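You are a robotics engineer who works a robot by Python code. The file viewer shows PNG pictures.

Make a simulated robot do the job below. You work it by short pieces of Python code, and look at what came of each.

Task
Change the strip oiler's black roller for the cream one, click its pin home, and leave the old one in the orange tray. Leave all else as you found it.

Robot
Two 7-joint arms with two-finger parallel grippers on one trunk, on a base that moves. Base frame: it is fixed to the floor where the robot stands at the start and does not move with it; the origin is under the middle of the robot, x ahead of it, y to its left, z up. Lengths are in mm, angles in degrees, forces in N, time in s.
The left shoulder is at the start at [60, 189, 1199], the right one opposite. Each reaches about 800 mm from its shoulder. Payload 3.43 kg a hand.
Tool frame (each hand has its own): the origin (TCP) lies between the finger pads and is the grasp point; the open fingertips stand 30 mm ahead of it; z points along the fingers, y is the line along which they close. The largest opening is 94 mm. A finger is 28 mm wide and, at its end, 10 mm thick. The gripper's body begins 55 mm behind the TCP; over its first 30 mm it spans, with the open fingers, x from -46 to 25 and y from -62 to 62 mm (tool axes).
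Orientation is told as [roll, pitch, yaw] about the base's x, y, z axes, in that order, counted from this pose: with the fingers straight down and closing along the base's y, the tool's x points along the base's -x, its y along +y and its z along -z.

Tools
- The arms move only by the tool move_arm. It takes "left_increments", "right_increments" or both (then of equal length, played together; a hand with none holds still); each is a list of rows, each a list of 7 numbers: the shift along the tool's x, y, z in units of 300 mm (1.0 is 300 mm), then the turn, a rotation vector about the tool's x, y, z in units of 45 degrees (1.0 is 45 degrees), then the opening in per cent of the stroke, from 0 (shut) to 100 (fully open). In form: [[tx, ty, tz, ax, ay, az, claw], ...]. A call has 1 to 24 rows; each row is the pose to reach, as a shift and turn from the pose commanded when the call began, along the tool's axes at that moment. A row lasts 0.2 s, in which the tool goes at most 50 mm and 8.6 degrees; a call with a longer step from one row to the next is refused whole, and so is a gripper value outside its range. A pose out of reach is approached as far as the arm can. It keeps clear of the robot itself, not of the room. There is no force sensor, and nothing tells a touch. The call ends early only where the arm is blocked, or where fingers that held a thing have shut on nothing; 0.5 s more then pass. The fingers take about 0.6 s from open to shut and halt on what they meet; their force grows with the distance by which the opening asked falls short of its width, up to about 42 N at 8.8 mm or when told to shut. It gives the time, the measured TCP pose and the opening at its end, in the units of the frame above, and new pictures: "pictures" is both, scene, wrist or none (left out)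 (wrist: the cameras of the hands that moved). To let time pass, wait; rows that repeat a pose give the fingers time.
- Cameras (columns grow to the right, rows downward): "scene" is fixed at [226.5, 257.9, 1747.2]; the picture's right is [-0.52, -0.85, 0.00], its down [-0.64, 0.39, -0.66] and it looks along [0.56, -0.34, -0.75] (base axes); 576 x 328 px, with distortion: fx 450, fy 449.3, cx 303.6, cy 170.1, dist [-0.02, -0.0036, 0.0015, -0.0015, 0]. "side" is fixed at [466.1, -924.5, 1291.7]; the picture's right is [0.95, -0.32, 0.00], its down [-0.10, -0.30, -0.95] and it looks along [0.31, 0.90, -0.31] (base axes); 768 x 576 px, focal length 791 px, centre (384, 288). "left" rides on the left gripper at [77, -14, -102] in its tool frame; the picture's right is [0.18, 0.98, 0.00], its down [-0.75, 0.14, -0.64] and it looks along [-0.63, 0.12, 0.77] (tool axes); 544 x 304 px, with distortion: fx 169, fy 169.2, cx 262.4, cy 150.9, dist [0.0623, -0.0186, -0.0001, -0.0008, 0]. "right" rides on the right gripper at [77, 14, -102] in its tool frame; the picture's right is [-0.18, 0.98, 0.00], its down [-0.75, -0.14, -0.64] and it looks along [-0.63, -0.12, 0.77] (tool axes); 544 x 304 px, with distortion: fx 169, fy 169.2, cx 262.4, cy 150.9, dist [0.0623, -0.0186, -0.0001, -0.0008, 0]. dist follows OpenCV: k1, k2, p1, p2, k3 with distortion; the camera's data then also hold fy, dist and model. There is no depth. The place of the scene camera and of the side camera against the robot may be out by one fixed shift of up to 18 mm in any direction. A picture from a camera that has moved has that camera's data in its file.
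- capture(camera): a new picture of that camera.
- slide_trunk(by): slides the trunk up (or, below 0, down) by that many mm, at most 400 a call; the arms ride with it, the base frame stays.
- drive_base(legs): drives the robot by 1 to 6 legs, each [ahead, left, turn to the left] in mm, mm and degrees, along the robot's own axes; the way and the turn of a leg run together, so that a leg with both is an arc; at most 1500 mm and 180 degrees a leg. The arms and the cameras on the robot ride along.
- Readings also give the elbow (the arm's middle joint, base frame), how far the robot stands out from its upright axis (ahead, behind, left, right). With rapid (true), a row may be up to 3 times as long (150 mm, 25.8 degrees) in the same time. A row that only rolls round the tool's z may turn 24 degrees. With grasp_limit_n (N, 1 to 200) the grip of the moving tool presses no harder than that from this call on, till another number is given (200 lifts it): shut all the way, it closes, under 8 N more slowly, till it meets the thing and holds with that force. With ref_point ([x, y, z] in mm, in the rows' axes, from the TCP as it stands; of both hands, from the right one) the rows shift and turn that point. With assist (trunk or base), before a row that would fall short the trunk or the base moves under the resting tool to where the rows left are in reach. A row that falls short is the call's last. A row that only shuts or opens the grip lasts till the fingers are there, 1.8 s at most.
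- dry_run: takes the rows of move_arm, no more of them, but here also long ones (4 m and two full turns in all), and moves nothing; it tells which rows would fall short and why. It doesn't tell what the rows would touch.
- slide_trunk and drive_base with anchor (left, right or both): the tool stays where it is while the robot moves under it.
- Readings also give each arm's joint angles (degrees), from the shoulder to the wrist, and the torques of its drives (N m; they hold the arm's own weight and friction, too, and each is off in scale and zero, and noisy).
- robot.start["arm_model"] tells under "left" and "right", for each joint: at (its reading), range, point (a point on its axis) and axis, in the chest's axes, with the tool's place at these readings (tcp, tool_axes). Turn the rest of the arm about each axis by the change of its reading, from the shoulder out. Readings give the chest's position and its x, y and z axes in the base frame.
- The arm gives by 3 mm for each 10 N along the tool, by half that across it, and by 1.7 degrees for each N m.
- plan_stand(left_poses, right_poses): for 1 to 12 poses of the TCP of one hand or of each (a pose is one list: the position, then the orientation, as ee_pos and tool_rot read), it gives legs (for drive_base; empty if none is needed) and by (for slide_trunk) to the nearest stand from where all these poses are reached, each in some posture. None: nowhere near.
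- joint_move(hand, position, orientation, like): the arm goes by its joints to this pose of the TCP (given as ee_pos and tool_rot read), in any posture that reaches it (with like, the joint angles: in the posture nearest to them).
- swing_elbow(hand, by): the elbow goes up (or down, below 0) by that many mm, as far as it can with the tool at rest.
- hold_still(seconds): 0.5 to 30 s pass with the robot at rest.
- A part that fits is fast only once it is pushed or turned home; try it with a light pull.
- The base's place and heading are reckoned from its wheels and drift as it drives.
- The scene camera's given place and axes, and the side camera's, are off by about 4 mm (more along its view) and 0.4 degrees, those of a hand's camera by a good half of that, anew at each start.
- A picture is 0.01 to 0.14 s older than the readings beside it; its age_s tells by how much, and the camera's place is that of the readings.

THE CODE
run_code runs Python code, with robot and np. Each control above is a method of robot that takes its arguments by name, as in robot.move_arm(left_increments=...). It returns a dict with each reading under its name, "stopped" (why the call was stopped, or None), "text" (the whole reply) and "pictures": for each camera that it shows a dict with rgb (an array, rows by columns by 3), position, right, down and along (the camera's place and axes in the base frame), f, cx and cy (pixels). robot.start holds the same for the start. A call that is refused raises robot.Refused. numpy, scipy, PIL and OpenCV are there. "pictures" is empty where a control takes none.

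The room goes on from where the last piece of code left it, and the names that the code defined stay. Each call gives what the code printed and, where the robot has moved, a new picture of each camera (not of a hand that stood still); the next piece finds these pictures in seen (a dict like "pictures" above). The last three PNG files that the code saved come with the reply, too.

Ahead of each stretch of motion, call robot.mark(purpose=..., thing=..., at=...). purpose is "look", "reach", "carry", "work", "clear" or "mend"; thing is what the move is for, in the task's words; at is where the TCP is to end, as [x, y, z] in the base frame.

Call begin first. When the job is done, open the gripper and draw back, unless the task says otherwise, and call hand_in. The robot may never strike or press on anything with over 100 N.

Request:
begin()

```text
The code runs in /workdir/runs/start0.
time: 0.0
left_ee_pos: [366.5, 192.6, 1167.8]
left_tool_rot: [0.1, -0.1, -0.1]
left_gripper_width: 93.8
left_joint angles: [0.6, 0.1, 12.0, 114.5, 0.0, 53.4, -0.6]
left_joint torques: [-0.01, -7.57, -6.68, -4.79, 0.06, -0.07, 0.0]
left_elbow: [129.3, 190.9, 1505.9]
right_ee_pos: [325.8, -128.5, 1161.7]
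right_tool_rot: [-0.1, 0.0, 0.1]
right_gripper_width: 94.0
right_joint angles: [-12.8, -4.2, 10.3, 123.1, 0.0, 50.8, 12.8]
right_joint torques: [0.34, -4.98, -7.31, -4.24, 0.06, 0.08, 0.03]
right_elbow: [99.7, -180.1, 1509.1]
trunk travel left (down, up): [-771.0, 219.0]
robot x, y, heading: [0.1, -1.9, -0.1]
stands out: [412.0, 230.0, 255.0, 267.0]
chest position: [0.9, -0.9, 1198.4]
chest axes: [[1.0, 0.0, -0.0007], [0.0, 1.0, -0.0001], [0.0007, 0.0001, 1.0]]
at 0 s; pictures: scene, right, left, side
```

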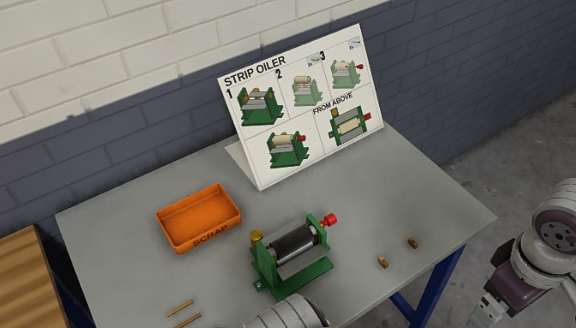

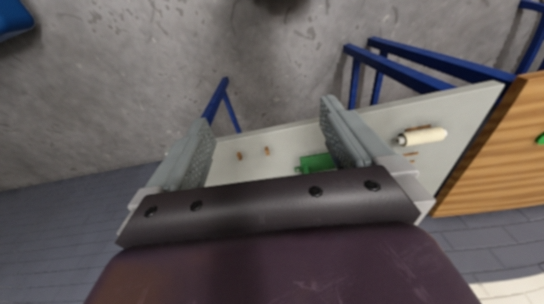

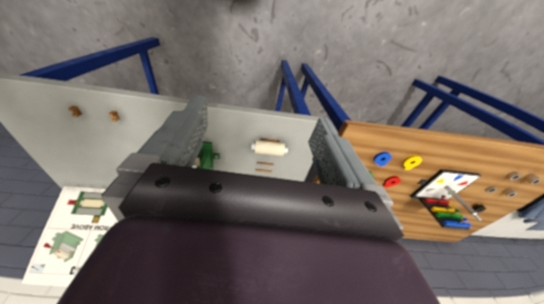

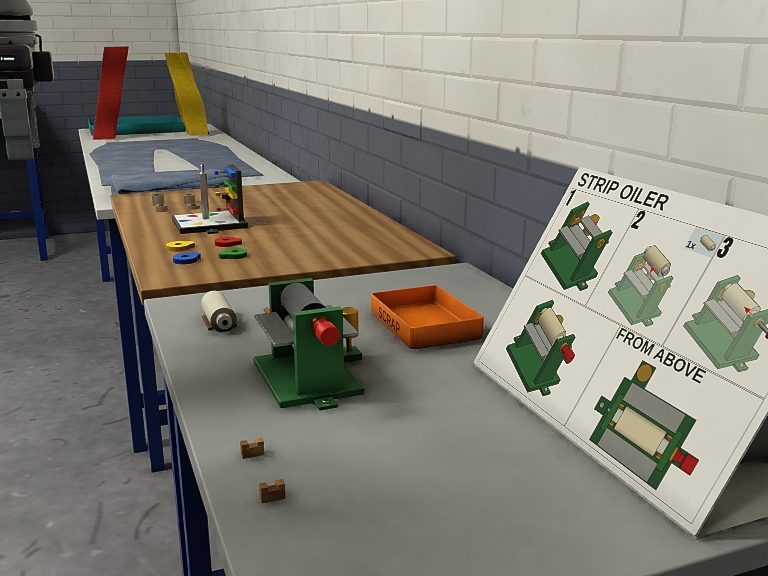

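```python
from PIL import Image
import cv2, json
print(robot.start.keys())
print(robot.start['text'])
print(robot.start['arm_model'])
P0=robot.start['pictures']
for k,v in P0.items():
    print(k,{a:b for a,b in v.items() if a!='rgb'})
def crop(p,box,s,name):
    im=Image.fromarray(p['rgb'] if isinstance(p,dict) else p).crop(box)
    im=im.resize((im.width*s,im.height*s),Image.BICUBIC); im.save(name)
crop(P0['side'],(470,150,768,550),3,'a.png')
crop(P0['side'],(180,260,400,430),5,'b.png')
crop(P0['scene'],(200,10,400,200),5,'c.png')
```

```text
dict_keys(['stopped', 'text', 'time', 'left_ee_pos', 'left_tool_rot', 'left_gripper_width', 'left_joint angles', 'left_joint torques', 'left_elbow', 'right_ee_pos', 'right_tool_rot', 'right_gripper_width', 'right_joint angles', 'right_joint torques', 'right_elbow', 'trunk travel left (down, up)', 'robot x, y, heading', 'stands out', 'chest position', 'chest axes', 'pictures', 'arm_model'])
time: 0.0
left_ee_pos: [366.5, 192.6, 1167.8]
left_tool_rot: [0.1, -0.1, -0.1]
left_gripper_width: 93.8
left_joint angles: [0.6, 0.1, 12.0, 114.5, 0.0, 53.4, -0.6]
left_joint torques: [-0.01, -7.57, -6.68, -4.79, 0.06, -0.07, 0.0]
left_elbow: [129.3, 190.9, 1505.9]
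right_ee_pos: [325.8, -128.5, 1161.7]
right_tool_rot: [-0.1, 0.0, 0.1]
right_gripper_width: 94.0
right_joint angles: [-12.8, -4.2, 10.3, 123.1, 0.0, 50.8, 12.8]
right_joint torques: [0.34, -4.98, -7.31, -4.24, 0.06, 0.08, 0.03]
right_elbow: [99.7, -180.1, 1509.1]
trunk travel left (down, up): [-771.0, 219.0]
robot x, y, heading: [0.1, -1.9, -0.1]
stands out: [412.0, 230.0, 255.0, 267.0]
chest position: [0.9, -0.9, 1198.4]
chest axes: [[1.0, 0.0, -0.0007], [0.0, 1.0, -0.0001], [0.0007, 0.0001, 1.0]]
{'left': {'at': [0.64, 0.13, 11.96, 114.47, -0.01, 53.45, -0.64], 'range': [[-129.0, 129.0], [-18.0, 155.0], [-26.0, 95.0], [2.0, 147.0], [-164.0, 164.0], [-115.0, 55.0], [-172.0, 172.0]], 'point': [[59.2, 188.7, -99.5], [59.1, 188.7, 0.5], [59.3, 188.7, 159.2], [126.4, 189.4, 307.3], [216.6, 190.4, 283.6], [364.4, 192.0, 174.2], [364.4, 192.1, 104.2]], 'axis': [[-0.0007, -0.0001, 1.0], [-0.0111, 0.9999, 0.0001], [-0.0111, 0.9999, 0.0001], [-0.0111, 0.9999, 0.0001], [-0.8037, -0.009, 0.595], [-0.011, 0.9999, 0.0002], [-0.0007, -0.0002, 1.0]], 'slides': [False, False, False, False, False, False, False], 'tcp': [364.5, 192.1, -30.8], 'tool_axes': [[-1.0, 0.0001, -0.0007], [0.0001, 1.0, 0.0002], [0.0007, 0.0002, -1.0]]}, 'right': {'at': [-12.85, -4.16, 10.33, 123.09, 0.0, 50.75, 12.85], 'range': [[-129.0, 129.0], [-18.0, 155.0], [-26.0, 95.0], [2.0, 147.0], [-164.0, 164.0], [-115.0, 55.0], [-172.0, 172.0]], 'point': [[59.2, -189.0, -99.6], [59.1, -189.0, 0.4], [47.8, -191.6, 158.8], [97.9, -180.1, 312.9], [184.7, -160.3, 285.1], [323.6, -128.7, 168.8], [323.6, -128.7, 98.8]], 'axis': [[0.0007, 0.0001, -1.0], [-0.2224, 0.975, 0.0], [-0.2224, 0.975, 0.0], [-0.2224, 0.975, 0.0], [0.7554, 0.1723, -0.6322], [-0.2224, 0.975, -0.0001], [0.0006, 0.0001, -1.0]], 'slides': [False, False, False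, False, False, False, False], 'tcp': [323.7, -128.6, -36.2], 'tool_axes': [[-1.0, 0.0, -0.0006], [0.0, 1.0, 0.0001], [0.0006, 0.0001, -1.0]]}}
scene {'position': array([ 226.5,  257.9, 1747.2]), 'right': array([-0.5206, -0.8538,  0.    ]), 'down': array([-0.6429,  0.392 , -0.658 ]), 'along': array([ 0.5618, -0.3426, -0.753 ]), 'f': 450.0, 'cx': 303.6, 'cy': 170.1, 'fy': 449.3, 'dist': array([-0.02  , -0.0036,  0.0015, -0.0015,  0.    ]), 'model': 'radial', 'age_s': 0.088}
right {'position': array([ 248.3, -115.5, 1263.2]), 'right': array([ 0.1854,  0.9827, -0.0011]), 'down': array([ 0.7536, -0.1414,  0.642 ]), 'along': array([ 0.6308, -0.1198, -0.7667]), 'f': 169.0, 'cx': 262.4, 'cy': 150.9, 'fy': 169.2, 'dist': array([ 0.0623, -0.0186, -0.0001, -0.0008,  0.    ]), 'model': 'radial', 'age_s': 0.048}
left {'position': array([ 289. ,  178.5, 1269.1]), 'right': array([-1.846e-01,  9.828e-01,  4.000e-04]), 'down': array([0.7543, 0.1415, 0.641 ]), 'along': array([ 0.6299,  0.1186, -0.7675]), 'f': 169.0, 'cx': 262.4, 'cy': 150.9, 'fy': 169.2, 'dist': array([ 0.0623, -0.0186, -0.0001, -0.0008,  0.    ]), 'model': 'radial', 'age_s': 0.048}
side {'position': array([ 466.1, -924.5, 1291.7]), 'right': array([ 0.9464, -0.323 ,  0.    ]), 'down': array([-0.1014, -0.2972, -0.9494]), 'along': array([ 0.3066,  0.8985, -0.314 ]), 'f': 791.3, 'cx': 384.0, 'cy': 288.0, 'age_s': 0.084}
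at 0 s; pictures: a.png, b.png, c.png
```

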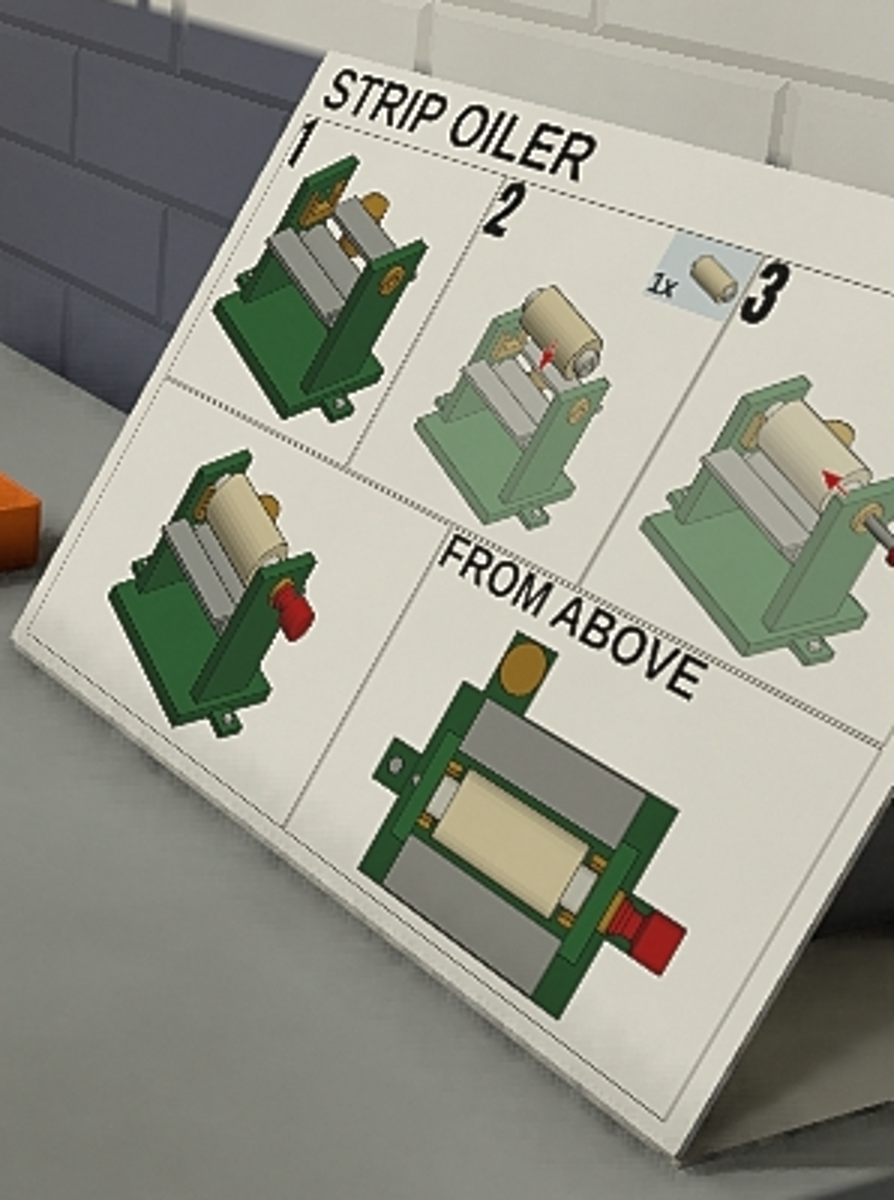

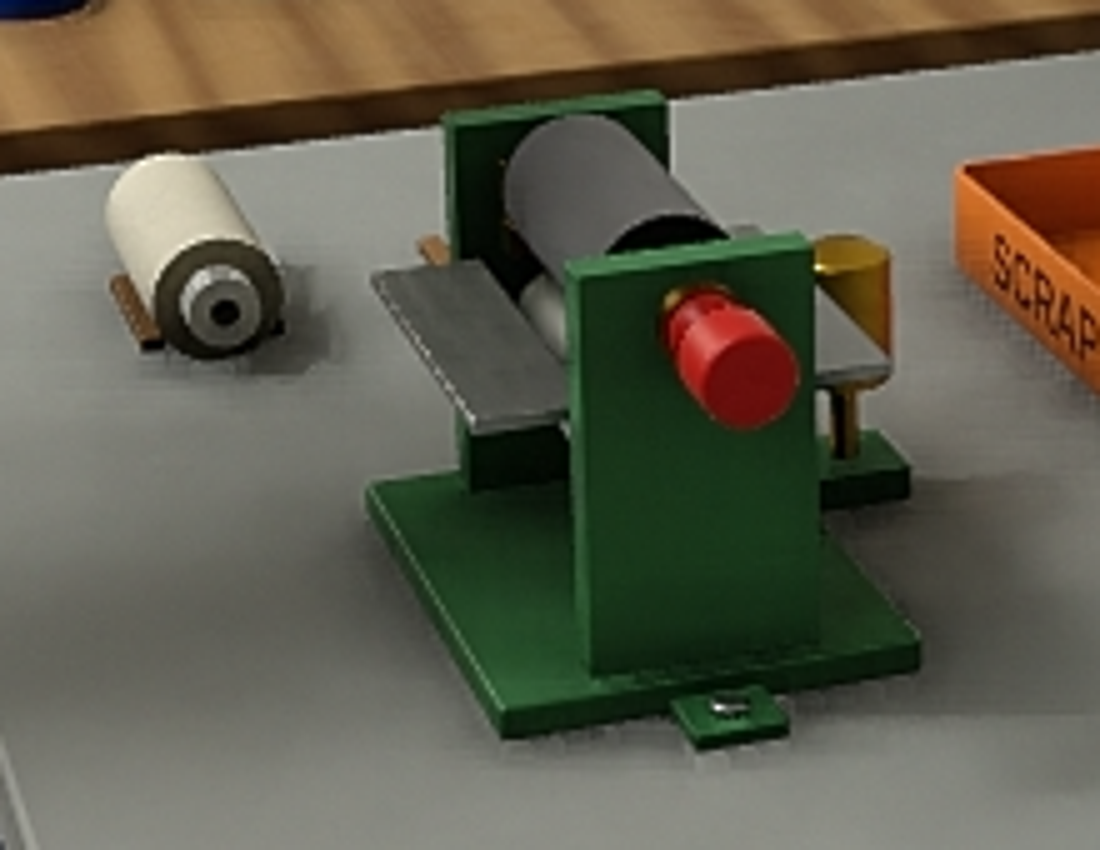

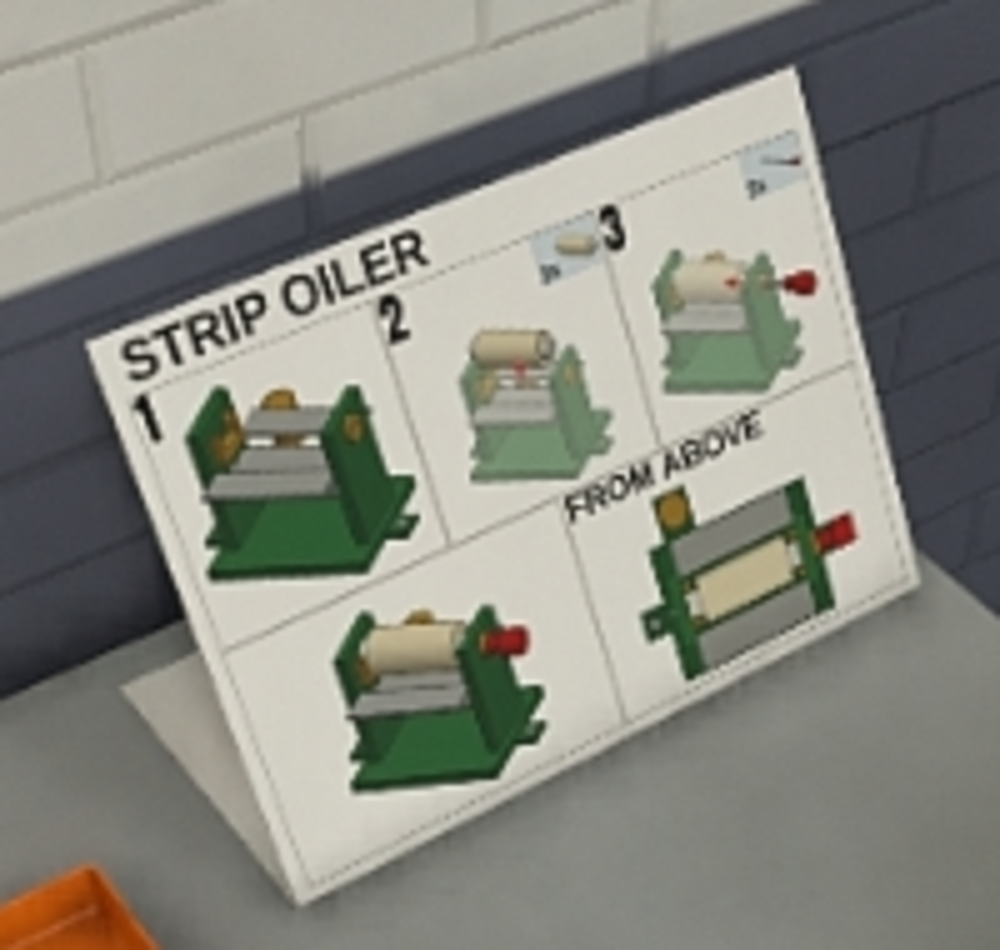

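```python
def avg(cam,n=8):
    ps=[robot.capture(camera=cam)['pictures'][cam] for i in range(n)]
    p=dict(ps[-1]); p['rgb']=np.clip(np.mean([q['rgb'].astype(float) for q in ps],0),0,255).astype(np.uint8)
    return p
from PIL import ImageDraw
def crop(p,box,s,name,pts=None,gamma=1.0,lines=None,grid=True):
    a=p['rgb'] if isinstance(p,dict) else p
    if gamma!=1: a=(255*(a/255.)**gamma).astype(np.uint8)
    im=Image.fromarray(a).crop(box)
    im=im.resize((im.width*s,im.height*s),Image.BICUBIC)
    d=ImageDraw.Draw(im)
    T=lambda u,v:((u-box[0]+.5)*s,(v-box[1]+.5)*s)
    if grid:
      st=10 if s>=5 else 20
      for u in range((box[0]//st+1)*st,box[2],st):
        x=T(u,0)[0]; d.line([x,0,x,8],fill=(255,255,0)); d.text((x-8,9),str(u),fill=(255,255,0))
      for v in range((box[1]//st+1)*st,box[3],st):
        y=T(0,v)[1]; d.line([0,y,8,y],fill=(255,255,0)); d.text((10,y-5),str(v),fill=(255,255,0))
    if pts is not None:
        for q in pts:
            x,y=T(*q); d.ellipse([x-2,y-2,x+2,y+2],fill=(255,0,255))
    if lines is not None:
        for l in lines:
            d.line([T(*q) for q in l],fill=(0,255,255))
    im.save(name)
S={c:avg(c) for c in ['scene','side','left','right']}
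crop(S['scene'],(235,200,355,310),9,'a.png')
crop(S['side'],(240,270,380,420),7,'b.png')
crop(S['left'],(180,110,330,190),7,'c.png')
```

```text
at 0 s; pictures: a.png, b.png, c.png
```

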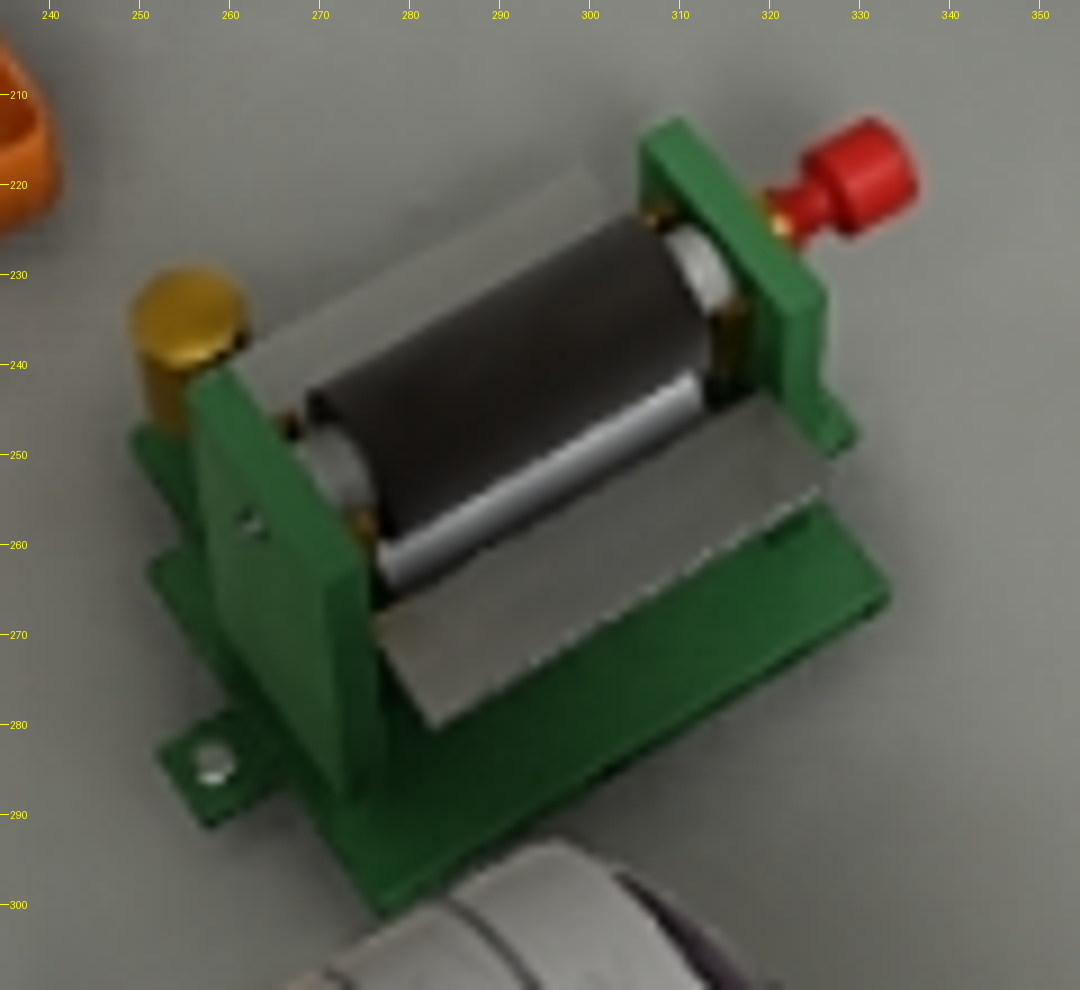

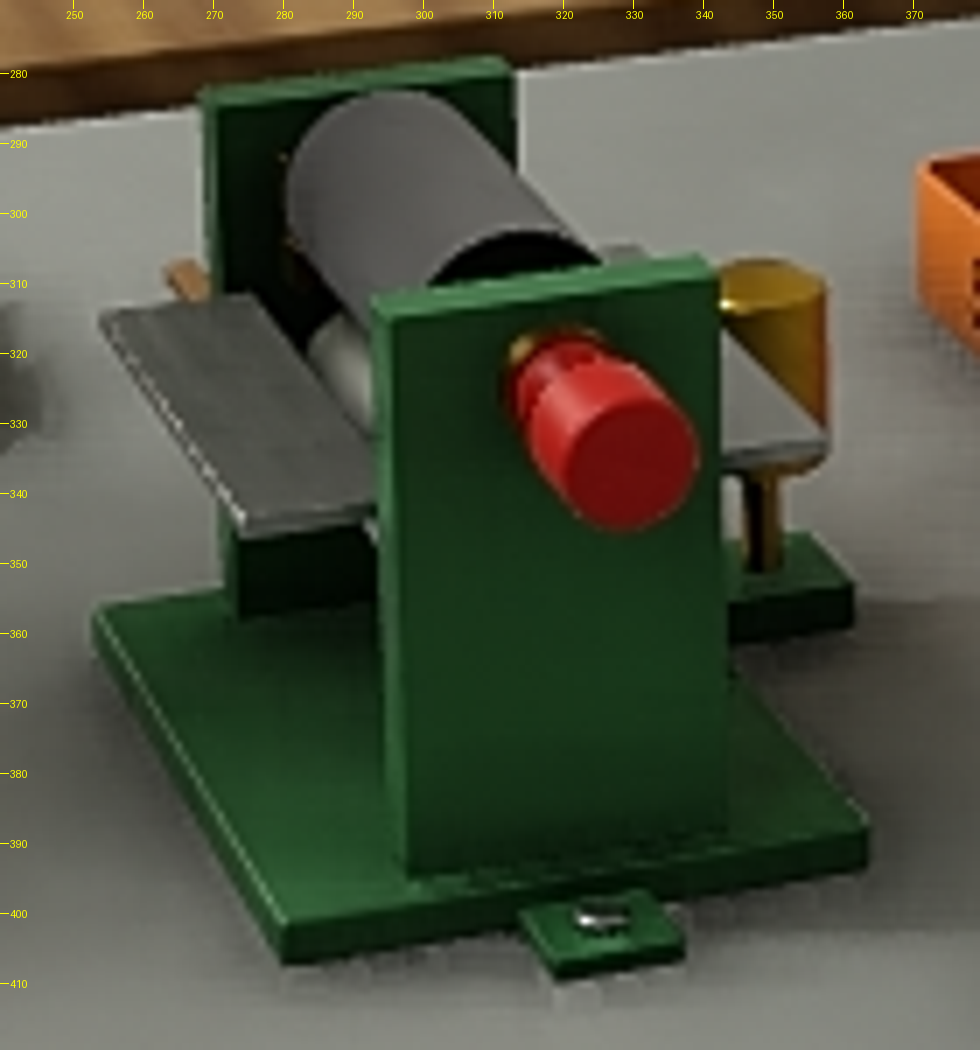

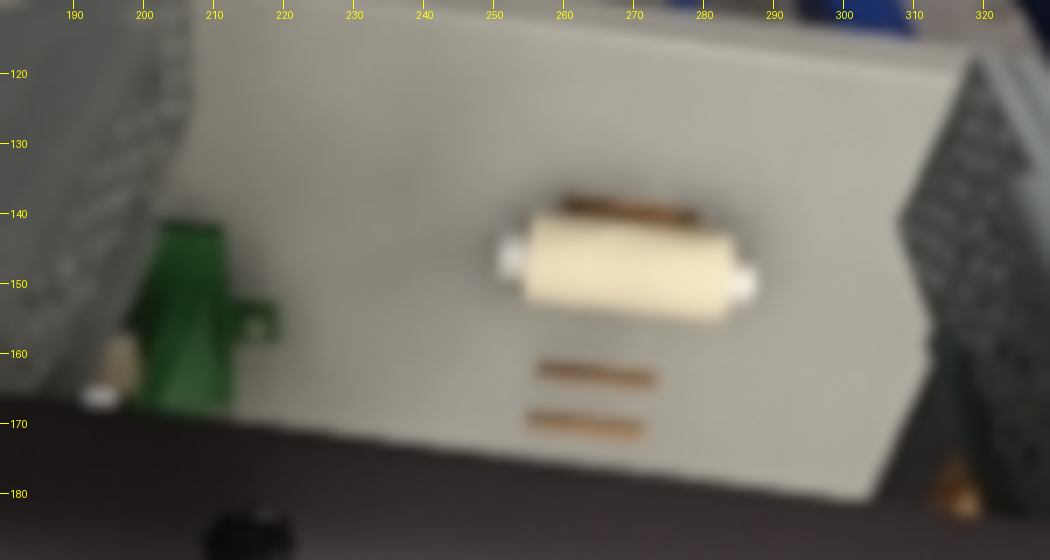

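```python
from scipy.optimize import least_squares
from scipy.spatial.transform import Rotation as Rot
np.set_printoptions(precision=2,suppress=True,linewidth=150)
def KD(p):
    K=np.array([[p['f'],0,p['cx']],[0,p.get('fy',p['f']),p['cy']],[0,0,1.]]); D=np.array(p.get('dist',np.zeros(5)),float); return K,D
def RM(p): return np.array([p['right'],p['down'],p['along']],float)
def proj(p,X):
    X=np.atleast_2d(np.array(X,float)); c=(X-p['position'])@RM(p).T
    K,D=KD(p); x=c[:,0]/c[:,2]; y=c[:,1]/c[:,2]; r2=x*x+y*y
    k=1+D[0]*r2+D[1]*r2**2+D[4]*r2**3
    xd=x*k+2*D[2]*x*y+D[3]*(r2+2*x*x); yd=y*k+D[2]*(r2+2*y*y)+2*D[3]*x*y
    return np.stack([K[0,0]*xd+K[0,2],K[1,1]*yd+K[1,2]],1)
def ray(p,uv):
    K,D=KD(p); q=cv2.undistortPointsIter(np.array([[uv]],float),K,D,None,None,(3,100,1e-9))[0,0]
    d=RM(p).T@np.array([q[0],q[1],1]); return d/np.linalg.norm(d)
def onz(p,uv,z):
    d=ray(p,uv); return p['position']+d*(z-p['position'][2])/d[2]
def tri(*obs):
    A=np.zeros((3,3));b=np.zeros(3)
    for p,uv in obs:
        d=ray(p,uv);M=np.eye(3)-np.outer(d,d);A+=M;b+=M@p['position']
    X=np.linalg.solve(A,b)
    return X,[ (proj(p,X)[0]-uv).round(1) for p,uv in obs]
sc,sd=S['scene'],S['side']
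A=lambda x,y:(235+x/9-.5,200+y/9-.5)
B=lambda x,y:(240+x/7-.5,270+y/7-.5)
pairs={'knobend':(A(900,158),B(632,463)),
'R cheek top front outer':(A(827,293),B(389,320)),
'R cheek top front inner':(A(787,315),B(372,296)),
'R cheek top back outer':(A(680,116),B(719,276)),
'R cheek top back inner':(A(640,138),B(698,255)),
'L cheek top front outer':(A(326,585),B(199,89)),
'L cheek top front inner':(A(366,563),B(214,108)),
'L cheek top back outer':(A(186,385),B(498,55)),
'L cheek top back inner':(A(225,362),B(517,72)),
'base front R top':(A(892,585),B(285,926)),
'base front L top':(A(381,902),B(90,608)),
'base front R bot':(A(889,605),B(285,966)),
'plate front L':(A(435,727),B(99,314)),
'plate front R':(A(826,485),B(244,517)),
'oil cup top':(A(189,314),B(767,282)),
}
for k,(a,b) in pairs.items(): print(k,*tri((sc,a),(sd,b)))
crop(sc,(140,170,260,328),7,'a.png')
crop(sd,(190,280,260,345),12,'b.png')
crop(sd,(225,425,305,515),10,'c.png')
```

```text
knobend [678.59 -93.81 947.74] [array([-1. , -2.1]), array([-3.6,  2.4])]
R cheek top front outer [647.58 -51.75 962.24] [array([-1. , -2.1]), array([-3.5,  2.2])]
R cheek top front inner [647.14 -40.45 962.72] [array([-1. , -2.1]), array([-3.5,  2.1])]
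R cheek top back outer [707.16 -49.36 962.49] [array([-0.8, -1.9]), array([-3. ,  2.1])]
R cheek top back inner [706.62 -37.84 962.55] [array([-0.8, -1.9]), array([-3. ,  2.1])]
L cheek top front outer [640.9   83.22 963.07] [array([-1.1, -2.3]), array([-3.2,  1.9])]
L cheek top front inner [641.66  72.95 962.26] [array([-1.1, -2.3]), array([-3.3,  2. ])]
L cheek top back outer [701.15  85.81 963.21] [array([-0.8, -1.9]), array([-2.5,  1.7])]
L cheek top back inner [702.3   75.33 962.73] [array([-0.8, -1.9]), array([-2.6,  1.7])]
base front R top [623.46 -59.84 856.06] [array([-1.1, -1.9]), array([-3.4,  1.9])]
base front L top [615.71  88.89 856.83] [array([-1. , -1.8]), array([-2.8,  1.5])]
base front R bot [623.06 -59.01 847.89] [array([-1.1, -1.9]), array([-3.6,  2. ])]
plate front L [617.33  71.06 924.23] [array([-1.2, -2.2]), array([-3.3,  1.9])]
plate front R [623.66 -37.36 923.77] [array([-1.1, -2.1]), array([-3.5,  2. ])]
oil cup top [748.17  65.47 916.61] [array([-1. , -2.3]), array([-3.3,  2.3])]
at 0 s; pictures: a.png, b.png, c.png
```

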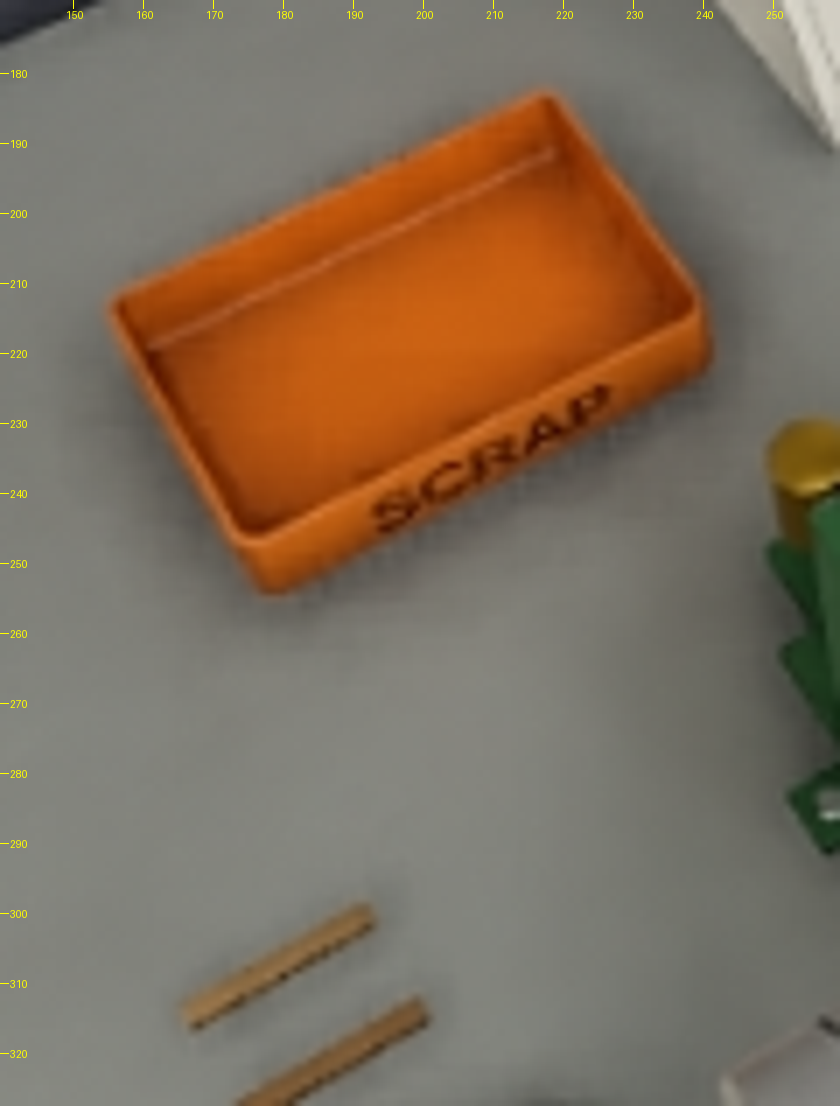

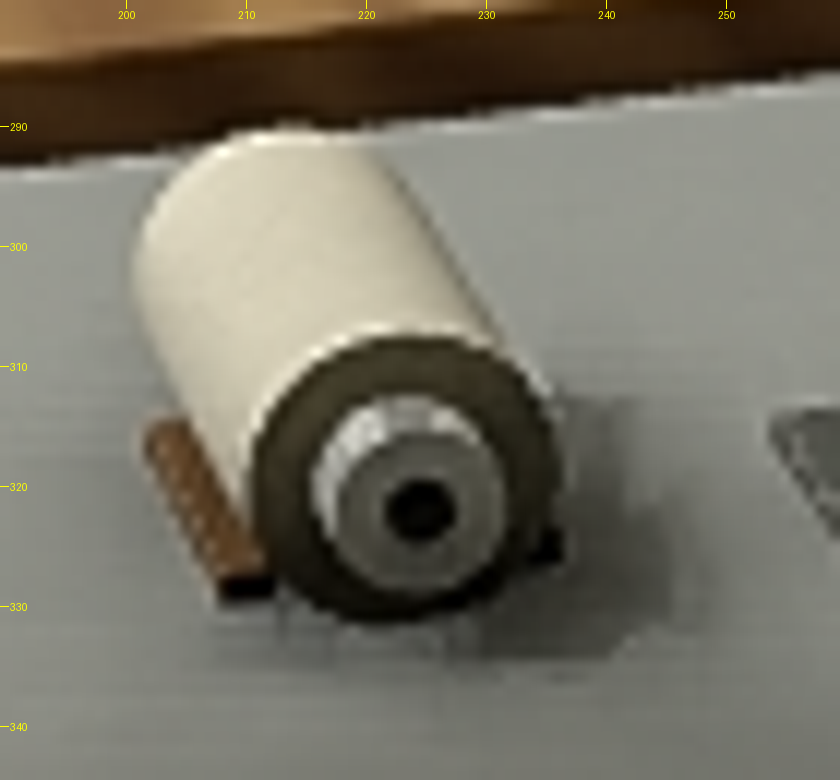

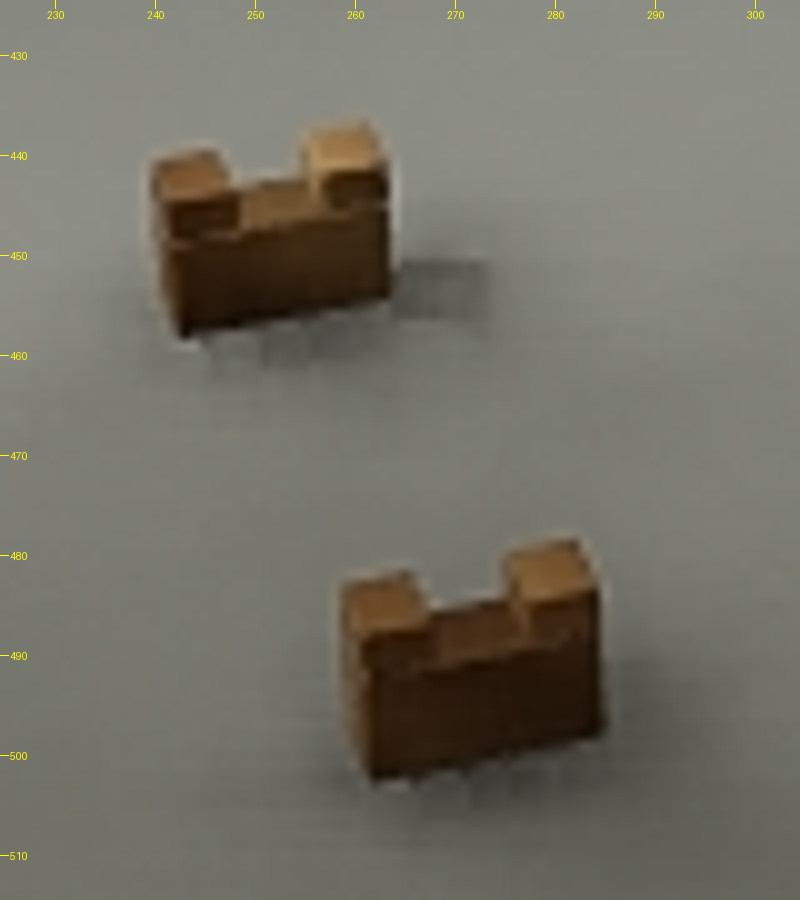

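```python
zt=848
print('table edge side',[onz(sd,u,zt) for u in [(144,299),(222,575)]])
print('table scene',[onz(sc,u,zt) for u in [(497,218),(345,325),(55,214),(97,326)]])
L0,R0=S['left'],S['right']
print('table left',[onz(L0,u,zt) for u in [(10,79),(180,99),(316,120)]])
print('table right',[onz(R0,u,zt) for u in [(217,140),(318,122),(503,84)]])
C=lambda x,y:(140+x/7-.5,170+y/7-.5)
for a,b in [(C(108,303),(437,285)),(C(548,88),(484,316)),(C(708,305),(412,326)),(C(248,548),(371,292))]:
    print('tray',*tri((sc,a),(sd,b)))
D_=lambda x,y:(190+x/12-.5,280+y/12-.5)
E=lambda x,y:(180+x/7-.5,110+y/7-.5)
print('cream near end',*tri((sd,D_(420,510)),(L0,E(500,257))))
print('cream near end',*tri((sd,D_(420,510)),(R0,(399.5,140))))
print(onz(L0,E(500,257),868),onz(L0,E(757,286),868),onz(sd,D_(420,510),868))
print('bolt',onz(L0,E(255,320),855),onz(sc,A(213,762),855))
print('legs',[onz(L0,u,0) for u in [(158,41),(284,62),(305,65)]],[onz(R0,u,0) for u in [(226,78),(345,46)]])
crop(R0,(200,0,544,200),3,'a.png')
crop(L0,(0,0,344,200),3,'b.png')
crop(sd,(0,0,100,280),3,'c.png')
```

```text
table edge side [array([490.71, 421.16, 848.  ]), array([ 517.37, -347.02,  848.  ])]
table scene [array([ 519.27, -473.62,  848.  ]), array([494.19,  -4.61, 848.  ]), array([1093.17,  444.08,  848.  ]), array([755.62, 429.35, 848.  ])]
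table left [array([ 529.6 , -368.79,  848.  ]), array([504.28,   5.76, 848.  ]), array([496.34, 370.31, 848.  ])]
table right [array([ 522.32, -307.45,  848.  ]), array([515.48,  -8.78, 848.  ]), array([494.39, 406.34, 848.  ])]
tray [949.76 232.63 879.3 ] [array([-0.7, -2.2]), array([-2.6,  2.2])]
tray [956.28  66.4  882.  ] [array([-0.6, -2. ]), array([-2.7,  2.3])]
tray [839.89  60.14 883.12] [array([-0.8, -2.1]), array([-2.9,  2.3])]
tray [832.04 226.86 881.79] [array([-0.9, -2.4]), array([-2.9,  2.1])]
cream near end [599.9  202.33 872.74] [array([ 1. , -1.1]), array([-0. , -0.8])]
cream near end [599.54 204.35 871.93] [array([ 0.6, -1. ]), array([-0.3, -0.6])]
[606.47 203.02 868.  ] [601.72 316.52 868.  ] [599.23 211.   868.  ]
bolt [674.55  97.68 855.  ] [663.95 105.72 855.  ]
legs [array([ 579.3 , -423.74,   -0.  ]), array([539.15, 374.  ,   0.  ]), array([531.41, 519.05,   0.  ])] [array([ 577.78, -441.64,    0.  ]), array([538.59, 357.79,   0.  ])]
at 0 s; pictures: a.png, b.png, c.png
```

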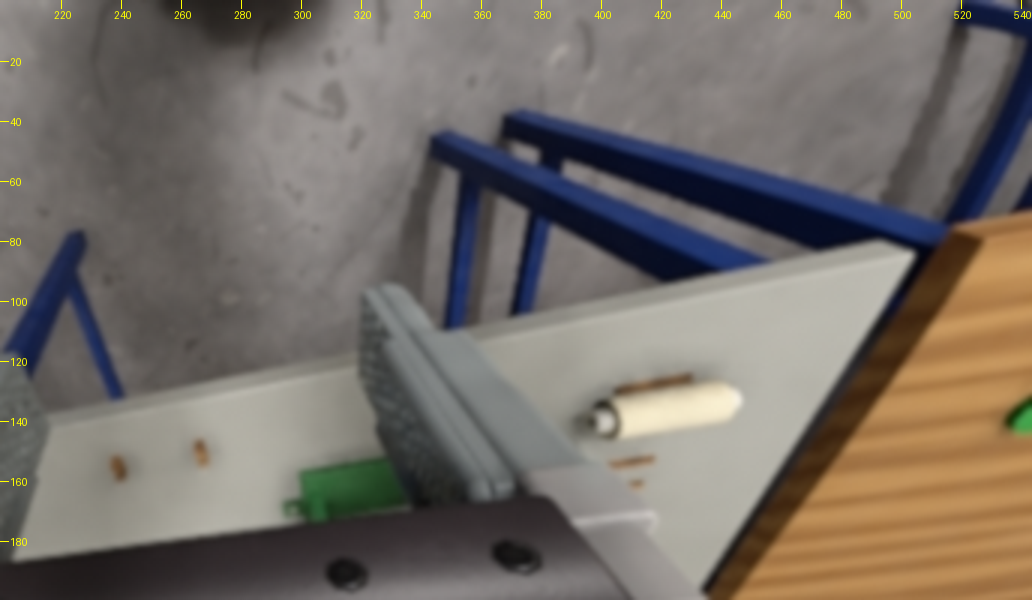

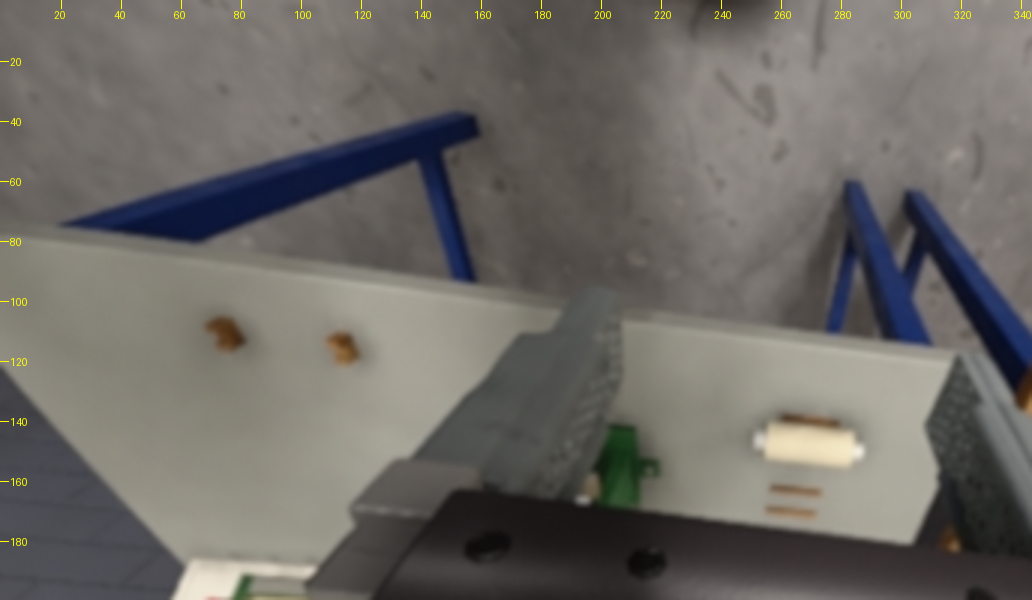

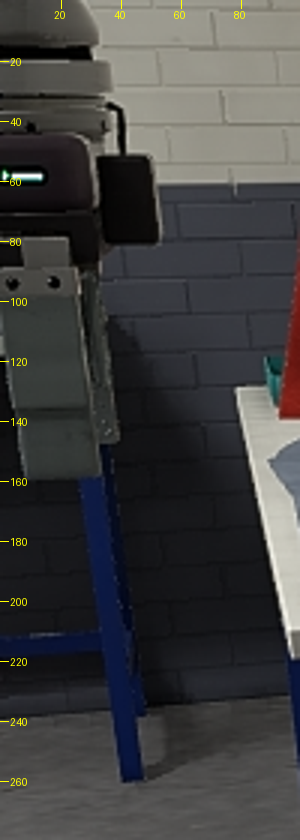

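```python
F=lambda x,y:(470+x/3-.5,150+y/3-.5)
G=lambda x,y:(200+x/5-.5,10+y/5-.5)
TL=tri((sc,G(85,340)),(sd,F(327,50)))[0];BL=tri((sc,G(298,906)),(sd,F(10,636)))[0];BR=tri((sc,G(920,583)),(sd,F(678,1160)))[0]
print(TL,BL,BR)
ex=(BR-BL);W=np.linalg.norm(ex);ex/=W;ey=BL-TL;H=np.linalg.norm(ey);ey/=H;print(W,H,ex@ey)
def rect(p,O,ex,ey,w,h,s):
    uu,vv=np.meshgrid(np.arange(int(w*s))/s,np.arange(int(h*s))/s)
    X=O+uu.reshape(-1,1)*ex+vv.reshape(-1,1)*ey
    m=proj(p,X).reshape(uu.shape+(2,)).astype(np.float32)
    return cv2.remap(p['rgb'],m[...,0],m[...,1],cv2.INTER_CUBIC)
sd=S['side']=avg('side',20)
Image.fromarray(rect(sd,TL,ex,ey,W,H,3)).save('a.png')
Image.fromarray(rect(sd,TL+ex*W/2+ey*H/2,ex,ey,W/2,H/2,6)).save('b.png')
for lp in [[[675,17,955,0,0,92],[603,260,880,0,0,92]],[[675,17,955,0,0,92],[603,260,880,0,0,92],[880,147,885,0,0,92]],[[675,17,955,0,0,92],[603,260,880,0,0,92],[880,147,885,-20,0,92]]]:
    print(robot.plan_stand(left_poses=lp,right_poses=[[678,-84,950,0,0,92],[684,-214,950,0,0,92]])['text'])
```

```text
[1050.79   -9.66 1111.73] [900.06 -18.07 852.04] [ 925.49 -438.96  851.  ]
421.66019443948977 300.3772715084192 -0.00017888695130293333
legs: [[225.0, 0.0, 0.0]]
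by: 0.0
legs: [[375.0, 0.0, 0.0]]
by: 0.0
legs: [[300.0, 0.0, 0.0]]
by: 0.0
at 0 s; pictures: scene, side, a.png, b.png
```

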